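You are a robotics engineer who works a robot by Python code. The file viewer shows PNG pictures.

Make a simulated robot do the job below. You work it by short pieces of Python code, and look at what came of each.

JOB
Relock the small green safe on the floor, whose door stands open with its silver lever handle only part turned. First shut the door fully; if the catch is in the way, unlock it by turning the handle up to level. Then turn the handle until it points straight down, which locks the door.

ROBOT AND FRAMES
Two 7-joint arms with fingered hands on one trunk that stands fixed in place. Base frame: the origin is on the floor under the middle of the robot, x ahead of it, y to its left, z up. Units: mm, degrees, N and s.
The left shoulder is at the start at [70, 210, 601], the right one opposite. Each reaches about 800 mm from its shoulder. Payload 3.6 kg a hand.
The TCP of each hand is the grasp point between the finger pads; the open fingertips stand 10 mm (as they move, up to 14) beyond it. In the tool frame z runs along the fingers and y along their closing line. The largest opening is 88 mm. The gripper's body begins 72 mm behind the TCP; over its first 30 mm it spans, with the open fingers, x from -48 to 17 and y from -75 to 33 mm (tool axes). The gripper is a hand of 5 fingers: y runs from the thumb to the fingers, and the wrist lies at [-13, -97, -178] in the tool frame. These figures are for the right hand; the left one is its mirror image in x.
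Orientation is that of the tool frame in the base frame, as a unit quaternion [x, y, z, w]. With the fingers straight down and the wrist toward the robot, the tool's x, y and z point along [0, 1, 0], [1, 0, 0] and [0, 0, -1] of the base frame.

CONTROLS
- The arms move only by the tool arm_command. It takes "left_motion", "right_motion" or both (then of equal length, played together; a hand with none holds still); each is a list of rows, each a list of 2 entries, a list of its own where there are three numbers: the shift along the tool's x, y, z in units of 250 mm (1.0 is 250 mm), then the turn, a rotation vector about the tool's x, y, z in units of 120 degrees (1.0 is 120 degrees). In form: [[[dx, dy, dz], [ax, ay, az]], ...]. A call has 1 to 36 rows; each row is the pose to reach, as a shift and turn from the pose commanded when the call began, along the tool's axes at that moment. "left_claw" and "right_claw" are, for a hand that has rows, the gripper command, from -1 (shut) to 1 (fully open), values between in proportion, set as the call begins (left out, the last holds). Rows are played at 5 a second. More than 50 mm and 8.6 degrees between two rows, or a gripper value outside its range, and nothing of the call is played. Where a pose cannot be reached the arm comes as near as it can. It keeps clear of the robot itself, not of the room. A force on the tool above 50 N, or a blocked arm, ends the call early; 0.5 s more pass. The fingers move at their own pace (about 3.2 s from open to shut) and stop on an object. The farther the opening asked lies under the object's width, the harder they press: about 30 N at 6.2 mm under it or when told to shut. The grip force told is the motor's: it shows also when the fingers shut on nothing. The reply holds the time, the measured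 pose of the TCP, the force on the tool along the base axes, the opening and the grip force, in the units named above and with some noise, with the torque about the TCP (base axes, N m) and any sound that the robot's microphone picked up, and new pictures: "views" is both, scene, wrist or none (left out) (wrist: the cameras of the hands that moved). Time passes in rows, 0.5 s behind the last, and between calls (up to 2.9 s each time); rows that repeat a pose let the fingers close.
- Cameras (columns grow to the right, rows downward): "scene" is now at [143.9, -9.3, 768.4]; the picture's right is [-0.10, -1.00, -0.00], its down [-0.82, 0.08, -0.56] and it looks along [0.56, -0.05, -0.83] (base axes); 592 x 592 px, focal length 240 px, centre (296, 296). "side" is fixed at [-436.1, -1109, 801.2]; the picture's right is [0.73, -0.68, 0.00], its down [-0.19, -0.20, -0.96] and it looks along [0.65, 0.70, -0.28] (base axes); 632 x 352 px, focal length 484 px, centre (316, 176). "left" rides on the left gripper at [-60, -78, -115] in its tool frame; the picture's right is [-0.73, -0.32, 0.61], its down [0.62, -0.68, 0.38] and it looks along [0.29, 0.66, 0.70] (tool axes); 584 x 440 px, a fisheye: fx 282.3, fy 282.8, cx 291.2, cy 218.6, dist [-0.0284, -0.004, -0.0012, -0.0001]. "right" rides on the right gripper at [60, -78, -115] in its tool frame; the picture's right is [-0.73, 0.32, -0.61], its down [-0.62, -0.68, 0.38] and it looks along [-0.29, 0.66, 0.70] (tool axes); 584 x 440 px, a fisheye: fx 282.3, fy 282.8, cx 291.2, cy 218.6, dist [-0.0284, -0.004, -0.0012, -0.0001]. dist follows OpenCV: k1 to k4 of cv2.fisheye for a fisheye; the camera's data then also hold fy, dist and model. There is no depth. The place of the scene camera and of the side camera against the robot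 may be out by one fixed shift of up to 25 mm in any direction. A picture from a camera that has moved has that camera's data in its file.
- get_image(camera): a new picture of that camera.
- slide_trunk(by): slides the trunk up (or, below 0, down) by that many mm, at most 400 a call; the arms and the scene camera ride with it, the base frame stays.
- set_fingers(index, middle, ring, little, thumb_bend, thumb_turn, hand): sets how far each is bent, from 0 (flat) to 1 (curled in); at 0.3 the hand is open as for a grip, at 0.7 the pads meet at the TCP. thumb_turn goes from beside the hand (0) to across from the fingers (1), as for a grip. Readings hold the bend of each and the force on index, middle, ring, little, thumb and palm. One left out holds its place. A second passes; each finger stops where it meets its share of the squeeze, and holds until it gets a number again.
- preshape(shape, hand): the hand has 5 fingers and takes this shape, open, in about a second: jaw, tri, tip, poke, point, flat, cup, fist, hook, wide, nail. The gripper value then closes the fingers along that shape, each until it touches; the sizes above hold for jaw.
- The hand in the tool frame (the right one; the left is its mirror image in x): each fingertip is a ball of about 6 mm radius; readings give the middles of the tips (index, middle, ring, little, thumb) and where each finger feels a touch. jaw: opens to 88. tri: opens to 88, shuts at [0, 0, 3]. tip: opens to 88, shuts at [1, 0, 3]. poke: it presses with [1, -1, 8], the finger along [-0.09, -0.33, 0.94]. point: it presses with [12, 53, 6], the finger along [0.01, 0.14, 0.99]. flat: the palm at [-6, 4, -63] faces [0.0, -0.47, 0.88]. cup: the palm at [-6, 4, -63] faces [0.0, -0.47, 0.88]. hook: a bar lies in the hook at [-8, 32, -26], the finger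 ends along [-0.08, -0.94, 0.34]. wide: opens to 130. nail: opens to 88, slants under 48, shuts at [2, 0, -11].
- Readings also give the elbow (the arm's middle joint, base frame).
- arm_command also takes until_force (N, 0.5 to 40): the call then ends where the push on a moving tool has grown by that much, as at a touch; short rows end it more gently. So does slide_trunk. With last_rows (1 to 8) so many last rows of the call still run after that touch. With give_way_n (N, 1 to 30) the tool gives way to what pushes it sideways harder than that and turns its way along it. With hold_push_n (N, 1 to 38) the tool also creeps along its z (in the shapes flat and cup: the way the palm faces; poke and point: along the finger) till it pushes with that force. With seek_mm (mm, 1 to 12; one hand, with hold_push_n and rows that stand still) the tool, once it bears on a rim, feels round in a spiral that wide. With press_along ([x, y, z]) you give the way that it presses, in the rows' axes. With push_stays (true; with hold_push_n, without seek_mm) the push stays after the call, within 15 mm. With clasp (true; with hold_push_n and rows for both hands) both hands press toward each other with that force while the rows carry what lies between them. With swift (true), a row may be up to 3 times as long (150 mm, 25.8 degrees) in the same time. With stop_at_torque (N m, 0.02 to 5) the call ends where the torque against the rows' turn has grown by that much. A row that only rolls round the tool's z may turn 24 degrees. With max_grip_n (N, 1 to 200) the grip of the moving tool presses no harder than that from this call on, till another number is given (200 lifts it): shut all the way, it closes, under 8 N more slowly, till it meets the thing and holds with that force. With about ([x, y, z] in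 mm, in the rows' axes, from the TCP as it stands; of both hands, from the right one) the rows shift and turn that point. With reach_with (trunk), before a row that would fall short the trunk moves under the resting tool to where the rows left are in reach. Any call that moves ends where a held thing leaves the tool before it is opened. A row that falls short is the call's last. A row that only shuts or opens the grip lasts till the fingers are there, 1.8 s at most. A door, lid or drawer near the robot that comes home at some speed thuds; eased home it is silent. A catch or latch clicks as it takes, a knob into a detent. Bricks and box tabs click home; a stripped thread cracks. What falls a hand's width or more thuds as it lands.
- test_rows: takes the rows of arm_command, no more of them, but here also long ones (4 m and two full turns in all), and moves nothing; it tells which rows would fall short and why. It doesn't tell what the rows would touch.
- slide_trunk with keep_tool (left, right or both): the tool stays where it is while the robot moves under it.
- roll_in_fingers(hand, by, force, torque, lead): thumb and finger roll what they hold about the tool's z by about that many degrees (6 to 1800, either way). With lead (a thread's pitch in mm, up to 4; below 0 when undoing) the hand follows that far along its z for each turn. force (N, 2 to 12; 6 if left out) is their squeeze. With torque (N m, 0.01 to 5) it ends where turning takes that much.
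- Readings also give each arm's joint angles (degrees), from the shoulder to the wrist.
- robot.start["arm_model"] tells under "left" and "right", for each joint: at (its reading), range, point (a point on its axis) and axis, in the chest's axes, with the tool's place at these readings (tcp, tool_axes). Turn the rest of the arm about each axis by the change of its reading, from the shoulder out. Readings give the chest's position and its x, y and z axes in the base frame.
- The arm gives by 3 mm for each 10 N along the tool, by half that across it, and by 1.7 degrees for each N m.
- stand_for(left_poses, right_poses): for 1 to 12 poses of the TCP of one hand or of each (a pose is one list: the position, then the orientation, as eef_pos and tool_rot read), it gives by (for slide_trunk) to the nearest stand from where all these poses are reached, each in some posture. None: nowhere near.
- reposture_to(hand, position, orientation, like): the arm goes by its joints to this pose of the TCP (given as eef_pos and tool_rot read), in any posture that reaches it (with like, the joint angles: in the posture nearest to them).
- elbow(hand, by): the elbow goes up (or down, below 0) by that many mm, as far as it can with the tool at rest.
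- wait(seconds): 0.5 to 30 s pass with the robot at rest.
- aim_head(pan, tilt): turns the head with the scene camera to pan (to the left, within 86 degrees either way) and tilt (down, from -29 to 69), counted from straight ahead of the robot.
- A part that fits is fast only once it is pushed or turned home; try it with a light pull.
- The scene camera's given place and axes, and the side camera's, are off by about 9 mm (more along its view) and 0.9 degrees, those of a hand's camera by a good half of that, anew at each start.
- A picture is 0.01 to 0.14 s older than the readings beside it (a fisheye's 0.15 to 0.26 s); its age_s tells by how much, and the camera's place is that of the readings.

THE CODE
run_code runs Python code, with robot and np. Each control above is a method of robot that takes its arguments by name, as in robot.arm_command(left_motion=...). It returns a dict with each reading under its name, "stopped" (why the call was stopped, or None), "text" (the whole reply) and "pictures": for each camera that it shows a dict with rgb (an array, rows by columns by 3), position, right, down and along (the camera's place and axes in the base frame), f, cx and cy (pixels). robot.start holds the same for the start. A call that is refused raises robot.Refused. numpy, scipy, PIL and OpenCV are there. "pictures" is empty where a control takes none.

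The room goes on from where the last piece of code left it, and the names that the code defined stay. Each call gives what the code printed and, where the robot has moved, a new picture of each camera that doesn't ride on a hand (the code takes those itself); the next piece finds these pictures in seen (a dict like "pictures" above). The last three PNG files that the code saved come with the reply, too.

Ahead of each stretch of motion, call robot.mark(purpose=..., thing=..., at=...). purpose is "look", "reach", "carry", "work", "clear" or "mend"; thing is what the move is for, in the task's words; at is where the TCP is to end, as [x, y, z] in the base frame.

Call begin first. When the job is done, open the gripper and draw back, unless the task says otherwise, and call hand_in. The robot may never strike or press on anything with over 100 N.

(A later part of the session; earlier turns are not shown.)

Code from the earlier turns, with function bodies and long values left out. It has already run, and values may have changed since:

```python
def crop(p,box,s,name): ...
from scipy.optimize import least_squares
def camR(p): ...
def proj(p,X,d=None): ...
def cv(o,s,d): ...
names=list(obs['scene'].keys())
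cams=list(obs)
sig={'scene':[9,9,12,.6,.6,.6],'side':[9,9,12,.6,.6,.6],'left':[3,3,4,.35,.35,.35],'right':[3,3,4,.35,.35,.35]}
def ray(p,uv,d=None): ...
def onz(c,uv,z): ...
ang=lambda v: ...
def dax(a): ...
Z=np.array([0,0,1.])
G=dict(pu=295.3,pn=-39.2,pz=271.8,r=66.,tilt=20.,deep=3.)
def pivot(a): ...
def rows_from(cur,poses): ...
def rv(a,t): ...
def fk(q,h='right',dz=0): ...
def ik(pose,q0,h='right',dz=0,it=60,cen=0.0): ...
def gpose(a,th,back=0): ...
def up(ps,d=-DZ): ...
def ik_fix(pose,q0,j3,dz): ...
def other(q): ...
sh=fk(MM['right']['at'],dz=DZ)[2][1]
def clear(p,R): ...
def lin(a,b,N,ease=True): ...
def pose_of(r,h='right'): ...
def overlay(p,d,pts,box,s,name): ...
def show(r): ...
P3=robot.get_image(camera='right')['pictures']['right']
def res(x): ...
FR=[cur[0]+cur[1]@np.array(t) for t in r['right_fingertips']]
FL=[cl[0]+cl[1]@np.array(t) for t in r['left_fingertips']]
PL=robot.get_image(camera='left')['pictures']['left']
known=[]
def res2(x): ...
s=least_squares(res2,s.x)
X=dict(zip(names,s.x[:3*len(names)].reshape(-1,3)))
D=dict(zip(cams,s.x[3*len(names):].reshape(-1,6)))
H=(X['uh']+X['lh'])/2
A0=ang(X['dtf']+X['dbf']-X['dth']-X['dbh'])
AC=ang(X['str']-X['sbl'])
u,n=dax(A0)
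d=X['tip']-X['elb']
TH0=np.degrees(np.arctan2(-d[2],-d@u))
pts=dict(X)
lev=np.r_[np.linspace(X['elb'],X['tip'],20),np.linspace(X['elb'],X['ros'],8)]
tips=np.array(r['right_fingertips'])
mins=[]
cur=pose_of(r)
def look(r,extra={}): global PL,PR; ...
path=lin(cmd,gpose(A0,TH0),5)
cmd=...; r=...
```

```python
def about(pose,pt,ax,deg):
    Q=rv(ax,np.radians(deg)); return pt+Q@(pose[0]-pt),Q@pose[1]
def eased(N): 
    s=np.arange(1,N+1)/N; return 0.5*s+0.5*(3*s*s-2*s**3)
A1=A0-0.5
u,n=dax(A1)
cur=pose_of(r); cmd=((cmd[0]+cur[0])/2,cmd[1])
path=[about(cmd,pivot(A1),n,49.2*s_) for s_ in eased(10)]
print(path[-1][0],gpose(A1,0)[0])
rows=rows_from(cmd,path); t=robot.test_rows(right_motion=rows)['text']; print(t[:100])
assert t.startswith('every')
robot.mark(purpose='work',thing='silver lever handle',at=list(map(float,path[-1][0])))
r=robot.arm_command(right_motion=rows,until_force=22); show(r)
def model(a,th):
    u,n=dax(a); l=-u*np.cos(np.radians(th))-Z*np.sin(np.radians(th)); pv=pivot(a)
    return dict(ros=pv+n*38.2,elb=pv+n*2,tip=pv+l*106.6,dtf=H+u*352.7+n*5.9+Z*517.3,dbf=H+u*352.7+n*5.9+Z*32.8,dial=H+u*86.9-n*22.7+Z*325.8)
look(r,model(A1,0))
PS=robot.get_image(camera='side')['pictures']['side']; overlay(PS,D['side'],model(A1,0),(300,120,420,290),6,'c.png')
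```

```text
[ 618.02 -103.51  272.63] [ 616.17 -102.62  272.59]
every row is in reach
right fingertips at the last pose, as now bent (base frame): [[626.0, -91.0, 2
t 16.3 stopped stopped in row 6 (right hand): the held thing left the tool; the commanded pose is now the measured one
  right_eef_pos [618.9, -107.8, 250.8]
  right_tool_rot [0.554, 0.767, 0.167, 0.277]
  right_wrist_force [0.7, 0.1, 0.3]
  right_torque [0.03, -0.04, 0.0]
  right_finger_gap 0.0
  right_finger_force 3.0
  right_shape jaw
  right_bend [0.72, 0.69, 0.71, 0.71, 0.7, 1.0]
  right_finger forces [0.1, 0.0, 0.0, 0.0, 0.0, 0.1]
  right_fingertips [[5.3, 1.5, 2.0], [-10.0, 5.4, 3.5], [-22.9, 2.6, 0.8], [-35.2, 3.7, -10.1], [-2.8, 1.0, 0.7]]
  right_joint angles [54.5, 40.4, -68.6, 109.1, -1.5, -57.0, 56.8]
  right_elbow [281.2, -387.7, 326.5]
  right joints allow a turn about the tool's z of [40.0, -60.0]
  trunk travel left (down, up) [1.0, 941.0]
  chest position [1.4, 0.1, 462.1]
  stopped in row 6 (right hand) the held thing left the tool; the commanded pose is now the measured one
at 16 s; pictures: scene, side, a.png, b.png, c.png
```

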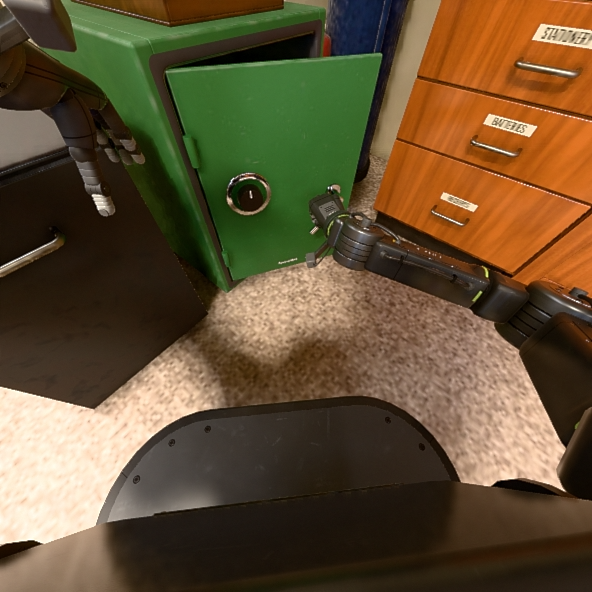

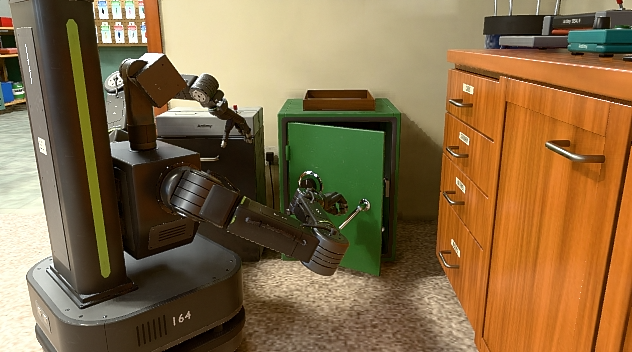

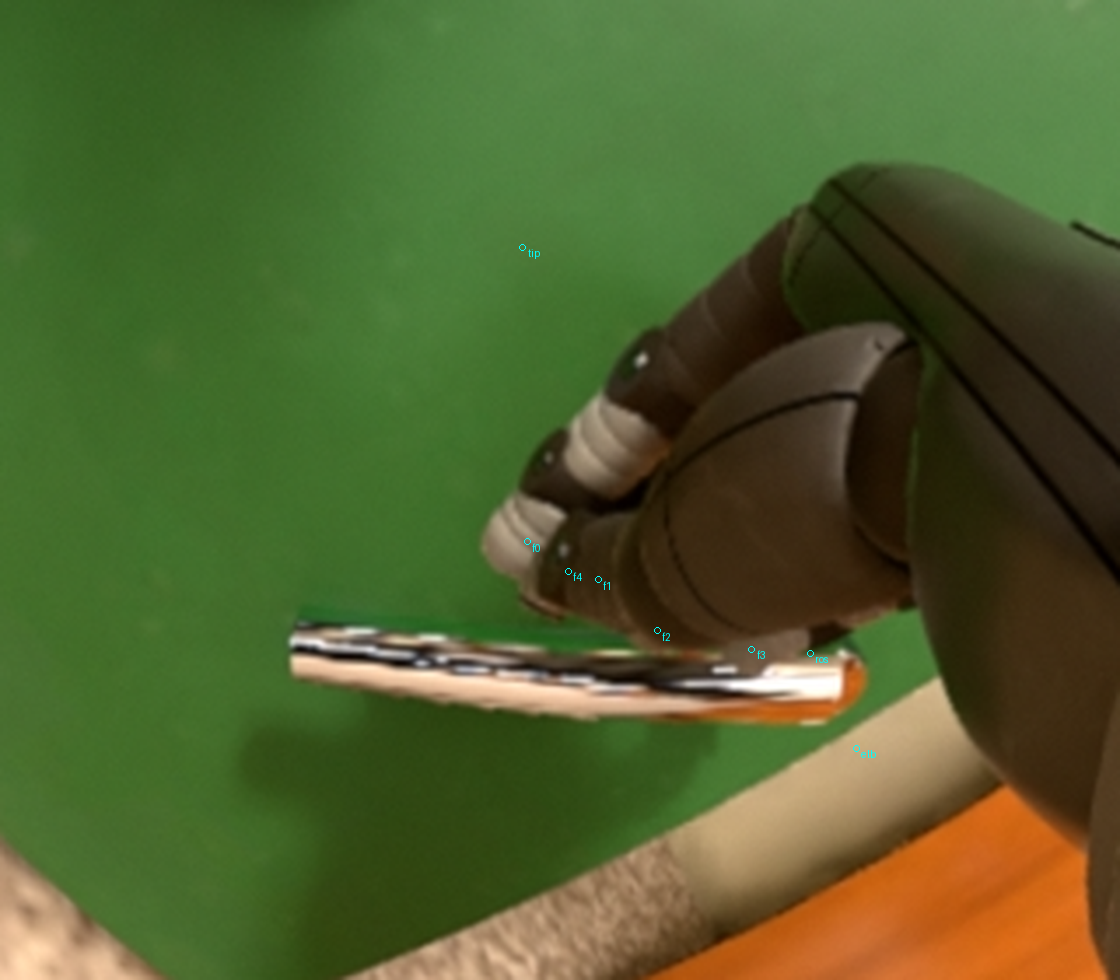

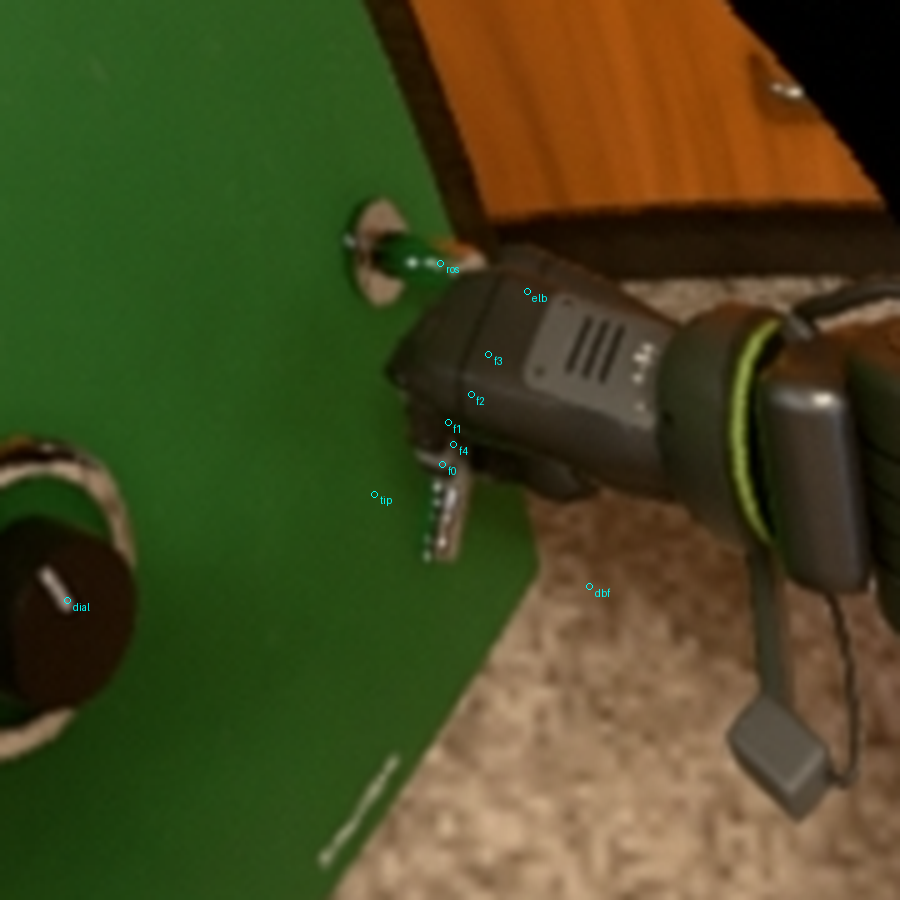

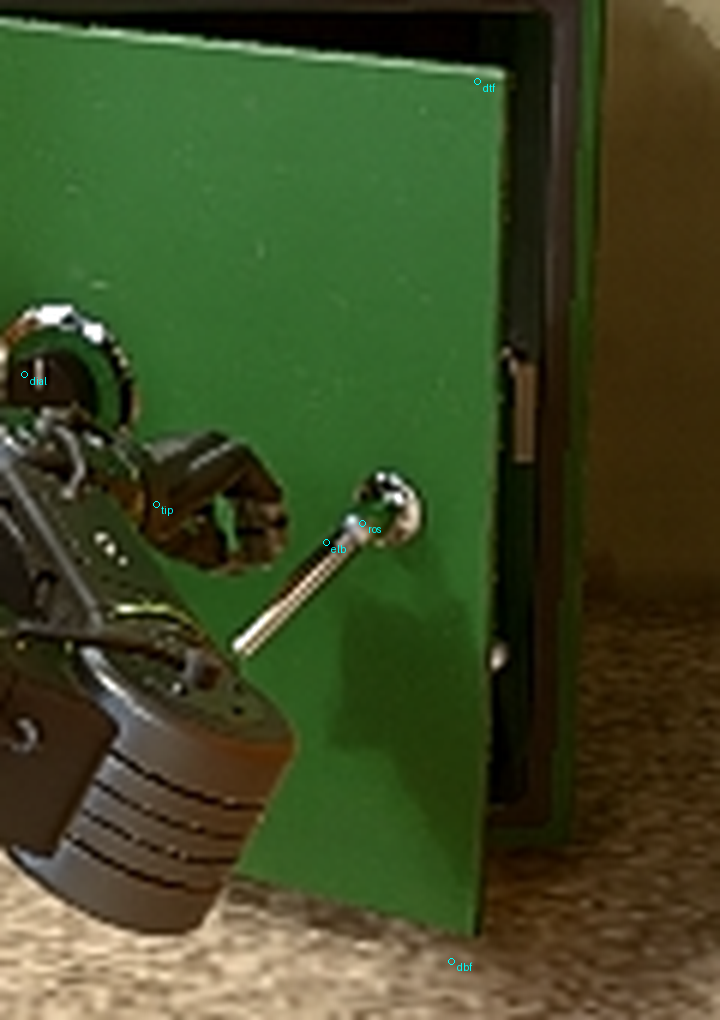

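```python
cur=pose_of(r); cu=proj(PL,cur[0],D['left']).astype(int)
ob=[('right',PR,cv((120,100),3.5,dict(tip=(294,645),elb=(830,684)))),
    ('left',PL,cv((cu[0]-90,cu[1]-90),5,dict(ros=(380,250),tip=(440,558),dial=(57,587),dbf=(540,570)))),
    ('side',PS,cv((300,120),6,dict(ros=(388,508),elb=(353,527),tip=(238,652),dtf=(505,70),dbf=(480,936))))]
def fitstate(ob,x0):
    f=lambda x: np.concatenate([proj(p,model(*x)[k],D[c])-uv for c,p,o in ob for k,uv in o.items()])
    s=least_squares(f,x0); print(s.x,s.fun.round(1)); return s.x
A1,TH1=fitstate(ob,[-76,47])
m=model(A1,TH1)
for k in['ros','elb','tip']: print(k,cur[1].T@(m[k]-cur[0]))
for tilt,yaw in[(25,0),(30,0),(25,-5),(30,-5)]:
    G.update(tilt=tilt,yaw=yaw,r=80,deep=10)
    poses=[gpose(A1,TH1,32),gpose(A1,TH1),gpose(A1,25),gpose(A1,-3),gpose(-68,0),gpose(-56,0),gpose(-50,0),gpose(AC+1.5,0)]
    print(tilt,yaw,np.round([np.linalg.norm(p+R@[-13,-97,-178]-sh) for p,R in poses]),robot.test_rows(right_motion=rows_from(cur,poses))['text'][:250])
    print(poses[0][0],(poses[1][0]+poses[1][1]@[-13,-97,-178]),(poses[1][0]+poses[1][1]@[60,-78,-115]))
```

```text
[-75.44  48.11] [-0.2  0.3 -0.9  0.3  0.3 -0.5 -0.1 -0.2 -0.9 -0.1 -0.2 -1.2 -0.3  0.3
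  0.4  0.5 -0.6 -1.1 -0.1  0.3 -0.6  0.4]
ros [-68.95  49.72  25.73]
elb [-69.38  20.17   4.81]
tip [ 18.73 -16.95  52.  ]
25 0 [430. 461. 449. 432. 465. 523. 554. 589.] every row is in reach
right fingertips at the last pose, as now bent (base frame): [[749.0, -37.0, 270.0], [763.0, -44.0, 274.0], [769.0, -56.0, 273.0], [771.0, -71.0, 278.0], [754.0, -43.0, 271.0]]
[ 616.85 -113.89  221.65] [ 456.19 -184.73  213.83] [ 508.73 -127.97  153.21]
30 0 [422. 452. 439. 424. 457. 515. 547. 583.] every row is in reach
right fingertips at the last pose, as now bent (base frame): [[749.0, -37.0, 269.0], [762.0, -44.0, 273.0], [769.0, -56.0, 272.0], [772.0, -71.0, 278.0], [754.0, -43.0, 270.0]]
[ 617.39 -112.44  222.79] [ 452.31 -172.74  225.12] [ 504.88 -120.3   160.73]
25 -5 [436. 465. 450. 430. 461. 515. 545. 579.] every row is in reach
right fingertips at the last pose, as now bent (base frame): [[750.0, -37.0, 270.0], [763.0, -45.0, 274.0], [769.0, -58.0, 273.0], [769.0, -73.0, 279.0], [755.0, -44.0, 271.0]]
[ 616.61 -112.65  220.2 ] [ 453.25 -175.2   203.03] [ 512.62 -122.63  144.97]
30 -5 [428. 457. 441. 422. 453. 508. 538. 573.] every row is in reach
right fingertips at the last pose, as now bent (base frame): [[750.0, -37.0, 269.0], [763.0, -45.0, 273.0], [769.0, -58.0, 273.0], [770.0, -73.0, 280.0], [754.0, -44.0, 270.0]]
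[ 617.15 -111.21  221.33] [ 449.38 -163.17  214.35] [ 508.62 -115.34  152.21]
at 16 s; pictures: scene, side
```

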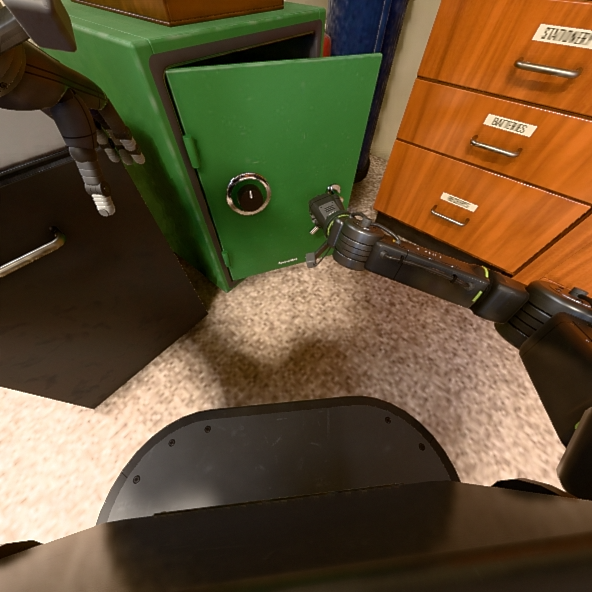

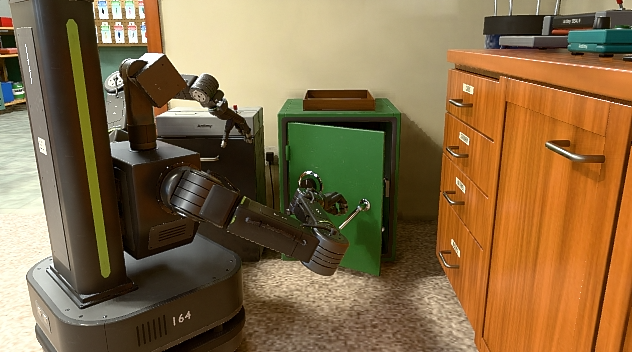

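```python
G.update(tilt=23,yaw=-2,r=80,deep=9)
pre=gpose(A1,TH1,38); gr=gpose(A1,TH1)
path=lin(cur,pre,8)+lin(pre,gr,5)
m=model(A1,TH1); lev=np.r_[np.linspace(m['elb'],m['tip'],30),np.linspace(m['elb'],m['ros'],10)]
t0_=np.array(r['right_fingertips']); t1_=np.array([[5.2,25.5,3.4],[-9.3,27.2,2.9],[-22.9,28.5,0.4],[-36.5,29.1,-10.3],[-0.3,-27.3,2.3]])
mins=[[np.linalg.norm((p+(t0_+(t1_-t0_)*sc)@R.T)[:,None]-lev,axis=2).min() for p,R in path] for sc in[0,0.5,1]]
print(np.round(mins))
assert np.min(np.array(mins)[:,:8])>19 and min(mins[2])>19
robot.mark(purpose='mend',thing='silver lever handle',at=list(map(float,gr[0])))
r=robot.arm_command(right_motion=rows_from(cur,path),right_claw=-0.05); show(r); print(gr[0]); cmd=gr
look(r,m)
```

```text
[[25. 25. 26. 26. 26. 26. 27. 27. 21. 13.  4.  3.  5.]
 [27. 28. 28. 29. 31. 30. 30. 30. 25. 18. 14. 14. 16.]
 [34. 35. 36. 37. 37. 38. 37. 36. 32. 28. 25. 26. 28.]]
t 19.5 stopped None
  right_eef_pos [646.8, -118.4, 212.6]
  right_tool_rot [0.293, 0.731, 0.183, 0.589]
  right_wrist_force [0.2, -0.2, 0.1]
  right_torque [-0.02, -0.03, 0.0]
  right_finger_gap 42.5
  right_finger_force 0.1
  right_shape jaw
  right_bend [0.51, 0.51, 0.51, 0.51, 0.52, 1.0]
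  right_finger forces [0.0, 0.0, 0.1, 0.0, 0.0, 0.1]
  right_fingertips [[5.1, 27.4, 2.8], [-9.2, 26.4, 3.8], [-22.9, 27.1, 0.3], [-36.0, 28.6, -11.0], [-0.6, -28.7, 2.9]]
  right_joint angles [43.1, 39.1, -70.7, 90.1, -76.5, -33.2, 81.4]
  right_elbow [253.4, -381.9, 283.0]
  right joints allow a turn about the tool's z of [90.0, -200.0]
  trunk travel left (down, up) [1.0, 941.0]
  chest position [1.3, 0.1, 462.1]
[ 646.61 -116.23  213.33]
at 20 s; pictures: scene, side, a.png, b.png
```

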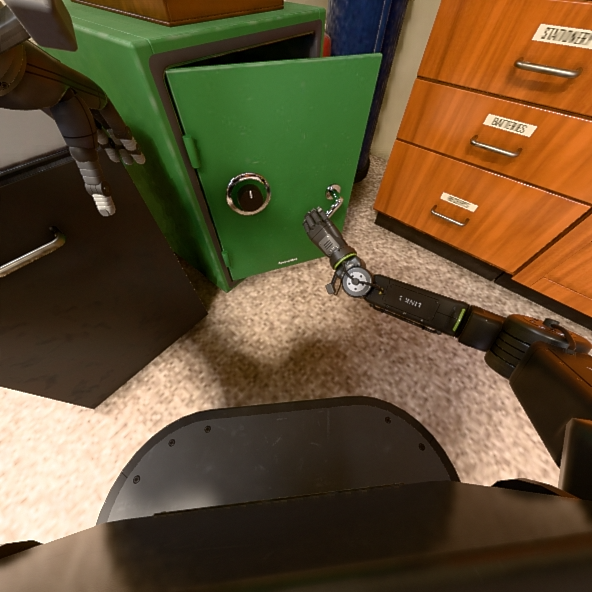

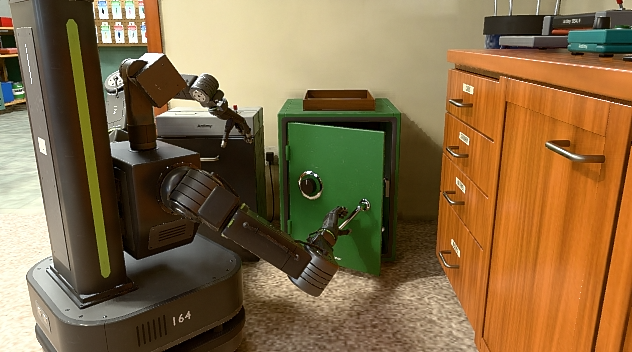

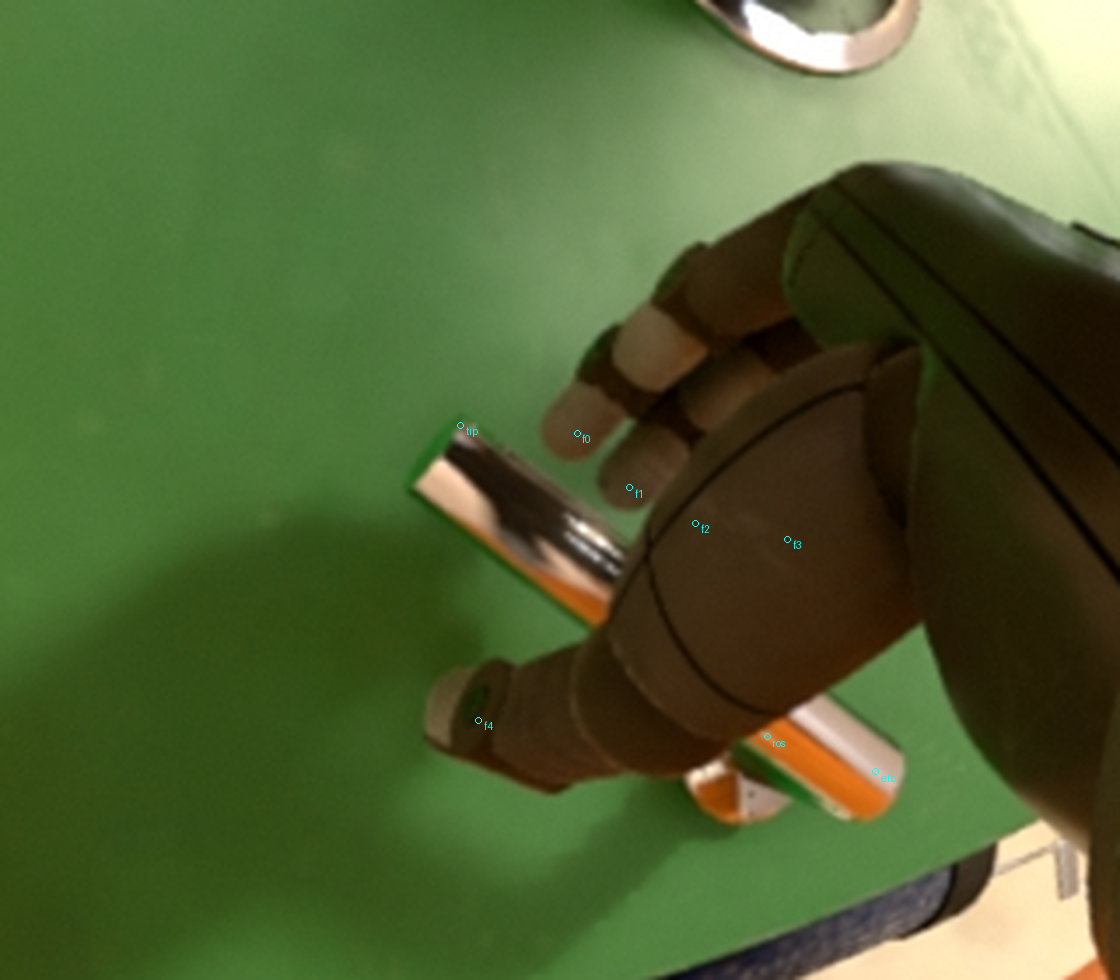

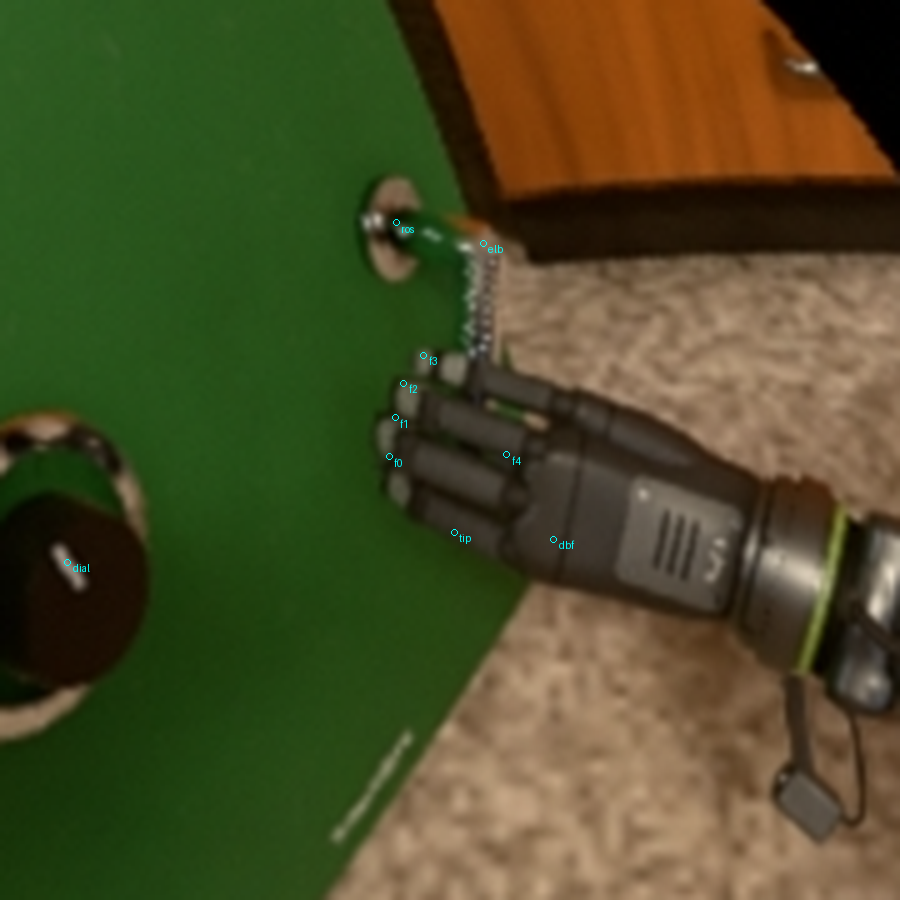

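```python
r=robot.arm_command(right_motion=[[[0,0,0],[0,0,0]]],right_claw=-1); show(r)
look(r,m)
```

```text
t 22.5 stopped None
  right_eef_pos [646.9, -118.4, 212.5]
  right_tool_rot [0.29, 0.731, 0.179, 0.592]
  right_wrist_force [1.6, -1.8, 0.7]
  right_mean force [0.53, 0.48, 0.46]
  right_torque [-0.24, -0.08, -0.01]
  right_finger_gap 4.9
  right_finger_force 30.1
  right_shape jaw
  right_bend [0.69, 0.68, 0.66, 0.67, 0.67, 1.0]
  right_finger forces [14.3, 5.3, 3.3, 6.6, 29.5, 0.0]
  right_fingertips [[6.3, 8.5, 3.9], [-10.4, 9.3, 3.2], [-22.4, 11.2, -0.3], [-36.3, 11.6, -10.0], [0.4, -7.4, 2.5]]
  right_touch [[5.6, 8.6, -2.2], [-10.5, 5.9, 0.1], [-22.9, 7.9, -2.2], [-36.1, 8.8, -9.1], [1.0, -6.9, -3.3]]
  right_joint angles [43.1, 39.0, -70.8, 90.2, -76.4, -33.2, 80.7]
  right_elbow [253.4, -381.9, 283.0]
  right joints allow a turn about the tool's z of [90.0, -200.0]
  trunk travel left (down, up) [1.0, 941.0]
  chest position [1.5, -0.0, 462.1]
at 22 s; pictures: scene, side, a.png, b.png
```

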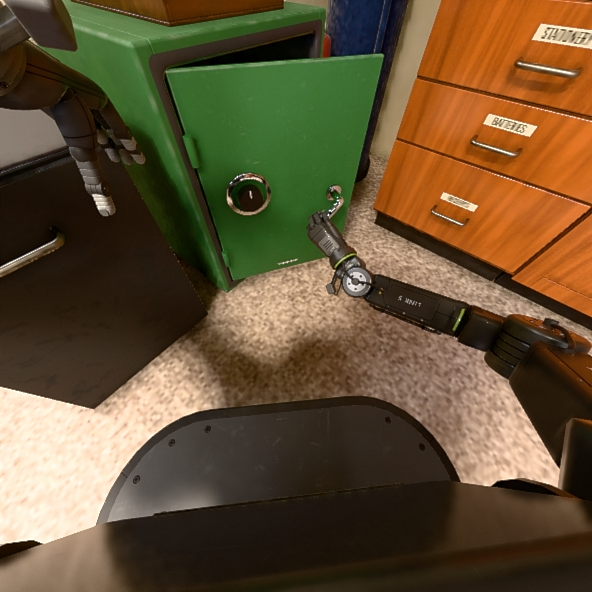

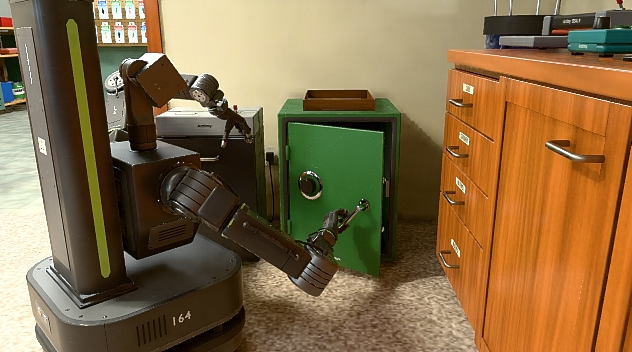

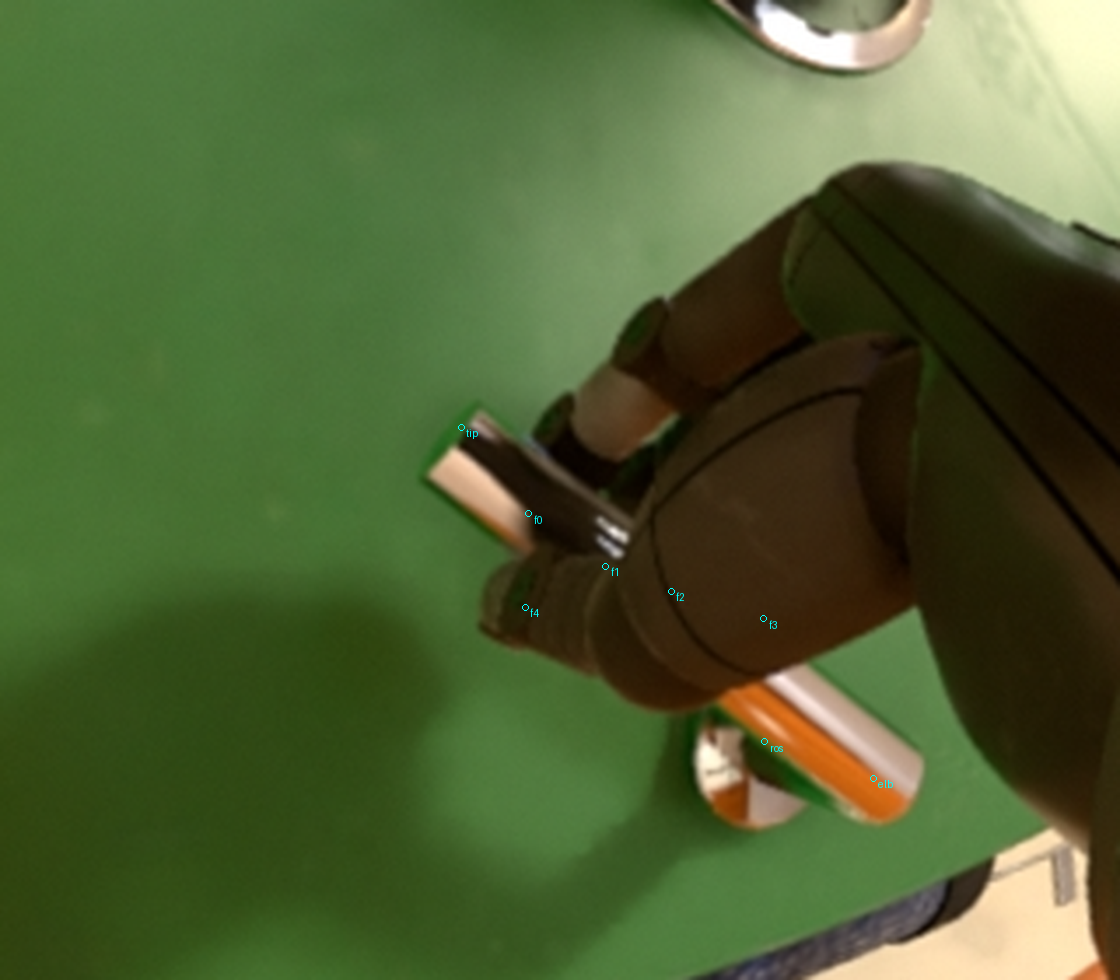

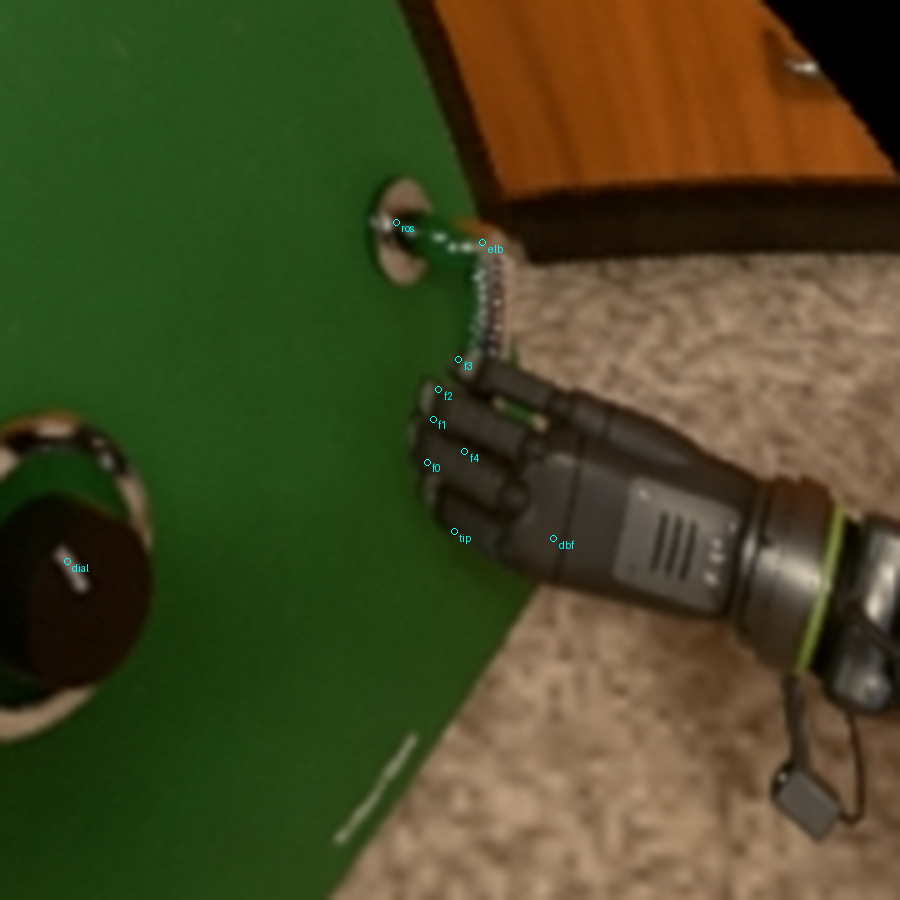

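```python
cur=pose_of(r); cmd=(cmd[0]*0.3+cur[0]*0.7,cmd[1])
A2=A1-0.4; u,n=dax(A2); g0=cmd
path=[about(g0,pivot(A2),n,a) for a in [4,9,14,18]]
robot.mark(purpose='work',thing='silver lever handle',at=list(map(float,about(g0,pivot(A2),n,48)[0])))
r=robot.arm_command(right_motion=rows_from(cmd,path),until_force=30); show(r); cmd=path[-1]; print(cmd[0])
look(r,model(A2,30))
```

```text
t 24.2 stopped None
  right_eef_pos [643.3, -103.6, 226.8]
  right_tool_rot [0.383, 0.716, 0.276, 0.514]
  right_wrist_force [1.7, -9.9, -13.5]
  right_torque [-0.28, -0.08, 0.03]
  right_finger_gap 3.7
  right_finger_force 30.4
  right_shape jaw
  right_bend [0.71, 0.7, 0.68, 0.67, 0.65, 1.0]
  right_finger forces [11.3, 2.9, 1.8, 7.2, 32.7, 0.0]
  right_fingertips [[5.2, 4.8, 2.5], [-9.8, 6.0, 1.5], [-23.6, 8.8, -0.9], [-36.3, 11.6, -9.9], [-2.2, -13.1, 1.4]]
  right_touch [[4.6, 3.4, -1.5], [-9.7, 2.3, -0.5], [-23.1, 6.1, -2.8], [-36.6, 8.3, -10.2], [-1.8, -11.4, -3.5]]
  right_joint angles [41.4, 37.0, -67.7, 92.4, -72.5, -36.6, 90.8]
  right_elbow [252.7, -371.9, 276.4]
  right joints allow a turn about the tool's z of [70.0, -100.0]
  trunk travel left (down, up) [1.0, 941.0]
  chest position [0.5, -1.1, 463.3]
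[ 642.69 -101.41  230.89]
at 24 s; pictures: scene, side, a.png, b.png
```

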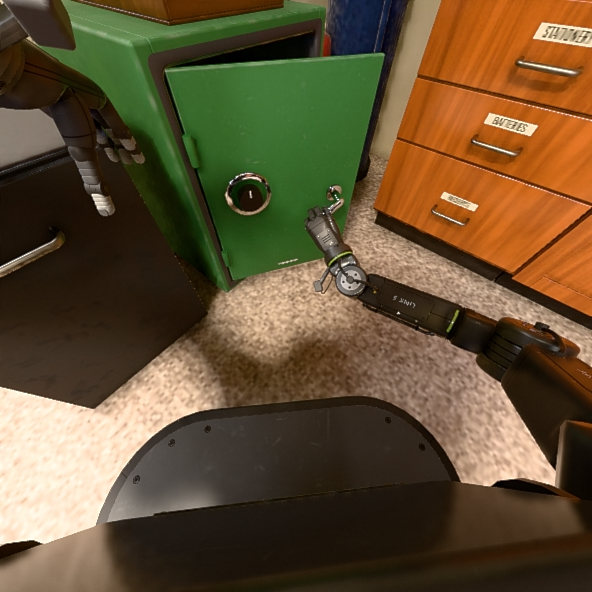

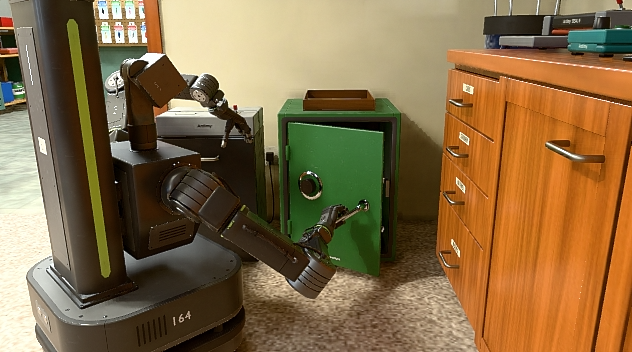

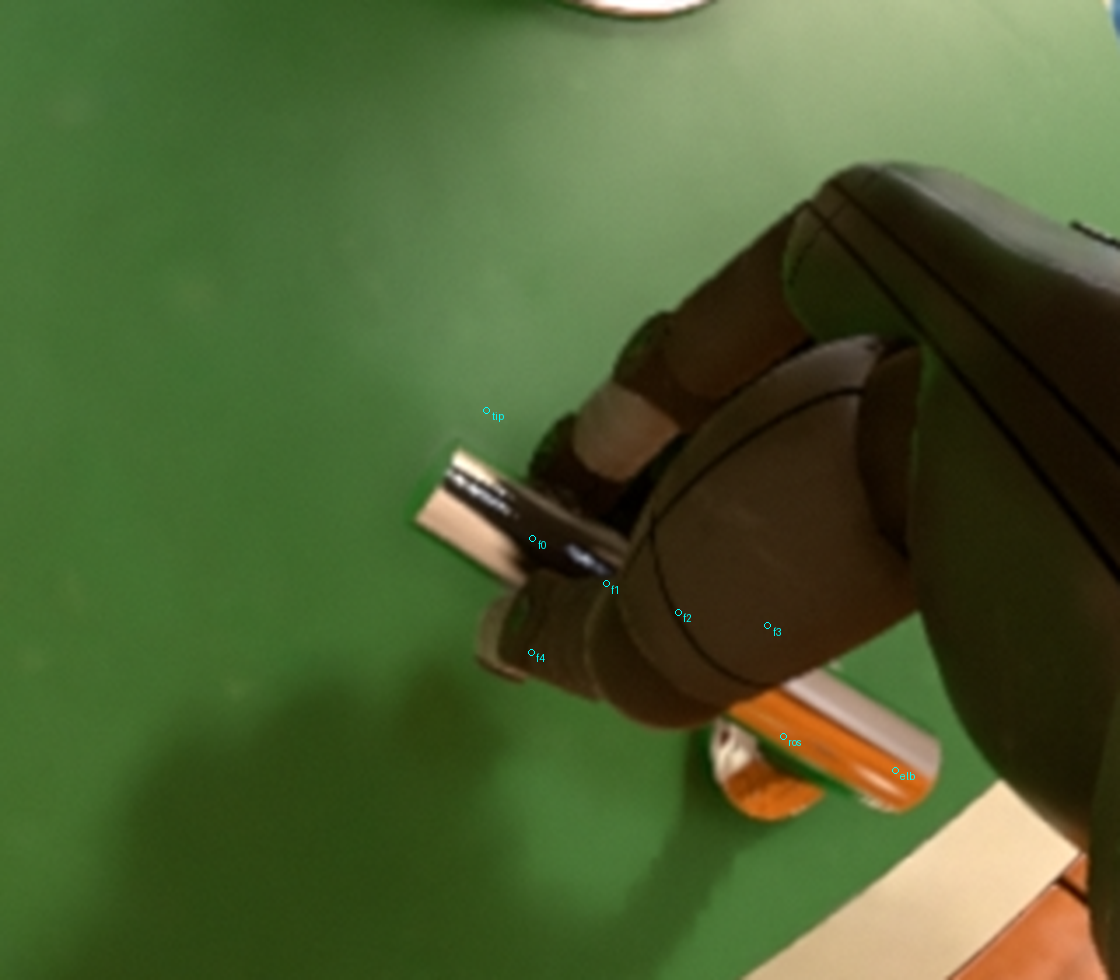

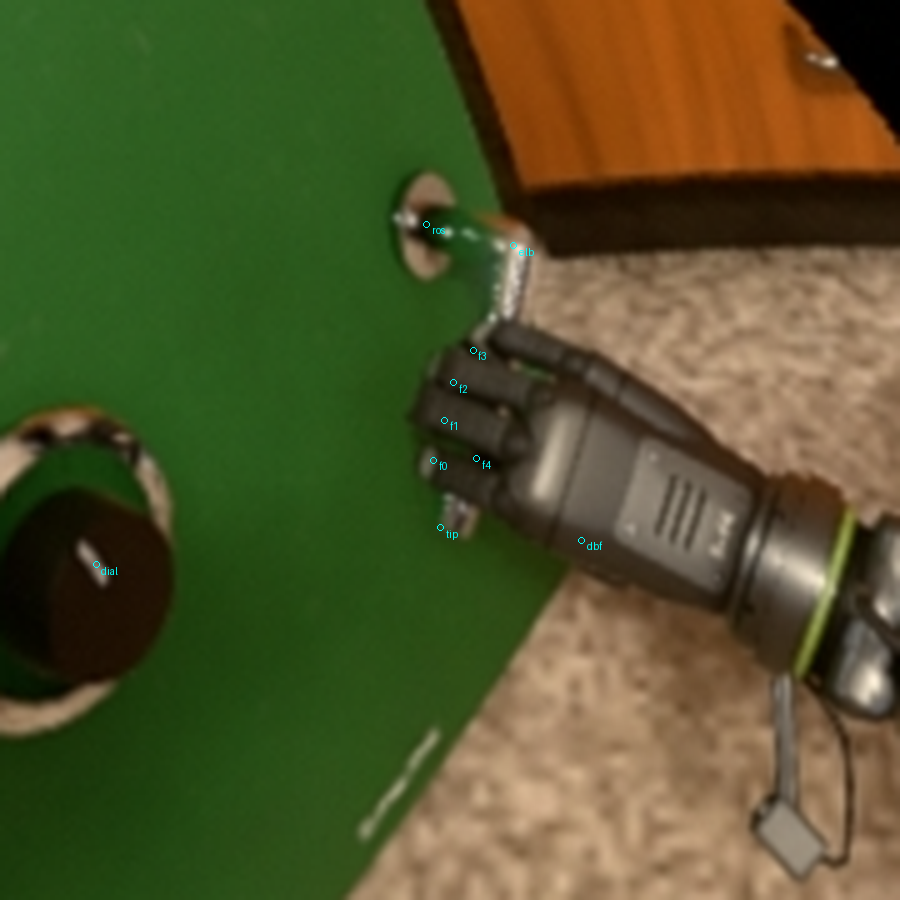

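```python
path=[(about(g0,pivot(A2),n,a)[0],about(g0,pivot(A2),n,a-2*(a-18)/36)[1]) for a in [23,29,35,41,46,50,52.5,54]]
r=robot.arm_command(right_motion=rows_from(cmd,path),until_force=16); show(r); cmd=path[-1]; print(cmd[0])
look(r,model(A2,0))
PS=robot.get_image(camera='side')['pictures']['side']; overlay(PS,D['side'],model(A2,0),(300,120,420,290),6,'c.png')
```

```text
t 27.0 stopped None
  right_eef_pos [638.6, -87.7, 272.2]
  right_tool_rot [0.531, 0.645, 0.441, 0.329]
  right_wrist_force [1.7, -5.0, -14.7]
  right_torque [-0.36, -0.14, 0.03]
  right_finger_gap 3.8
  right_finger_force 29.9
  right_shape jaw
  right_bend [0.71, 0.7, 0.68, 0.67, 0.64, 1.0]
  right_finger forces [11.2, 2.0, 1.3, 9.1, 34.4, 0.0]
  right_fingertips [[5.7, 4.2, 2.8], [-9.3, 6.3, 2.9], [-23.4, 8.6, -0.5], [-36.1, 9.2, -9.2], [0.4, -11.7, 2.2]]
  right_touch [[6.0, 2.8, -1.1], [-8.9, 3.6, -1.3], [-22.7, 4.7, -2.9], [-35.9, 8.4, -10.3], [0.2, -10.9, -4.1]]
  right_joint angles [37.8, 33.8, -58.7, 98.9, -59.7, -41.2, 104.9]
  right_elbow [245.9, -357.7, 260.8]
  right joints allow a turn about the tool's z of [60.0, -280.0]
  trunk travel left (down, up) [1.0, 941.0]
  chest position [0.7, -1.0, 463.6]
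[639.42 -88.44 277.93]
at 27 s; pictures: scene, side, a.png, b.png, c.png
```

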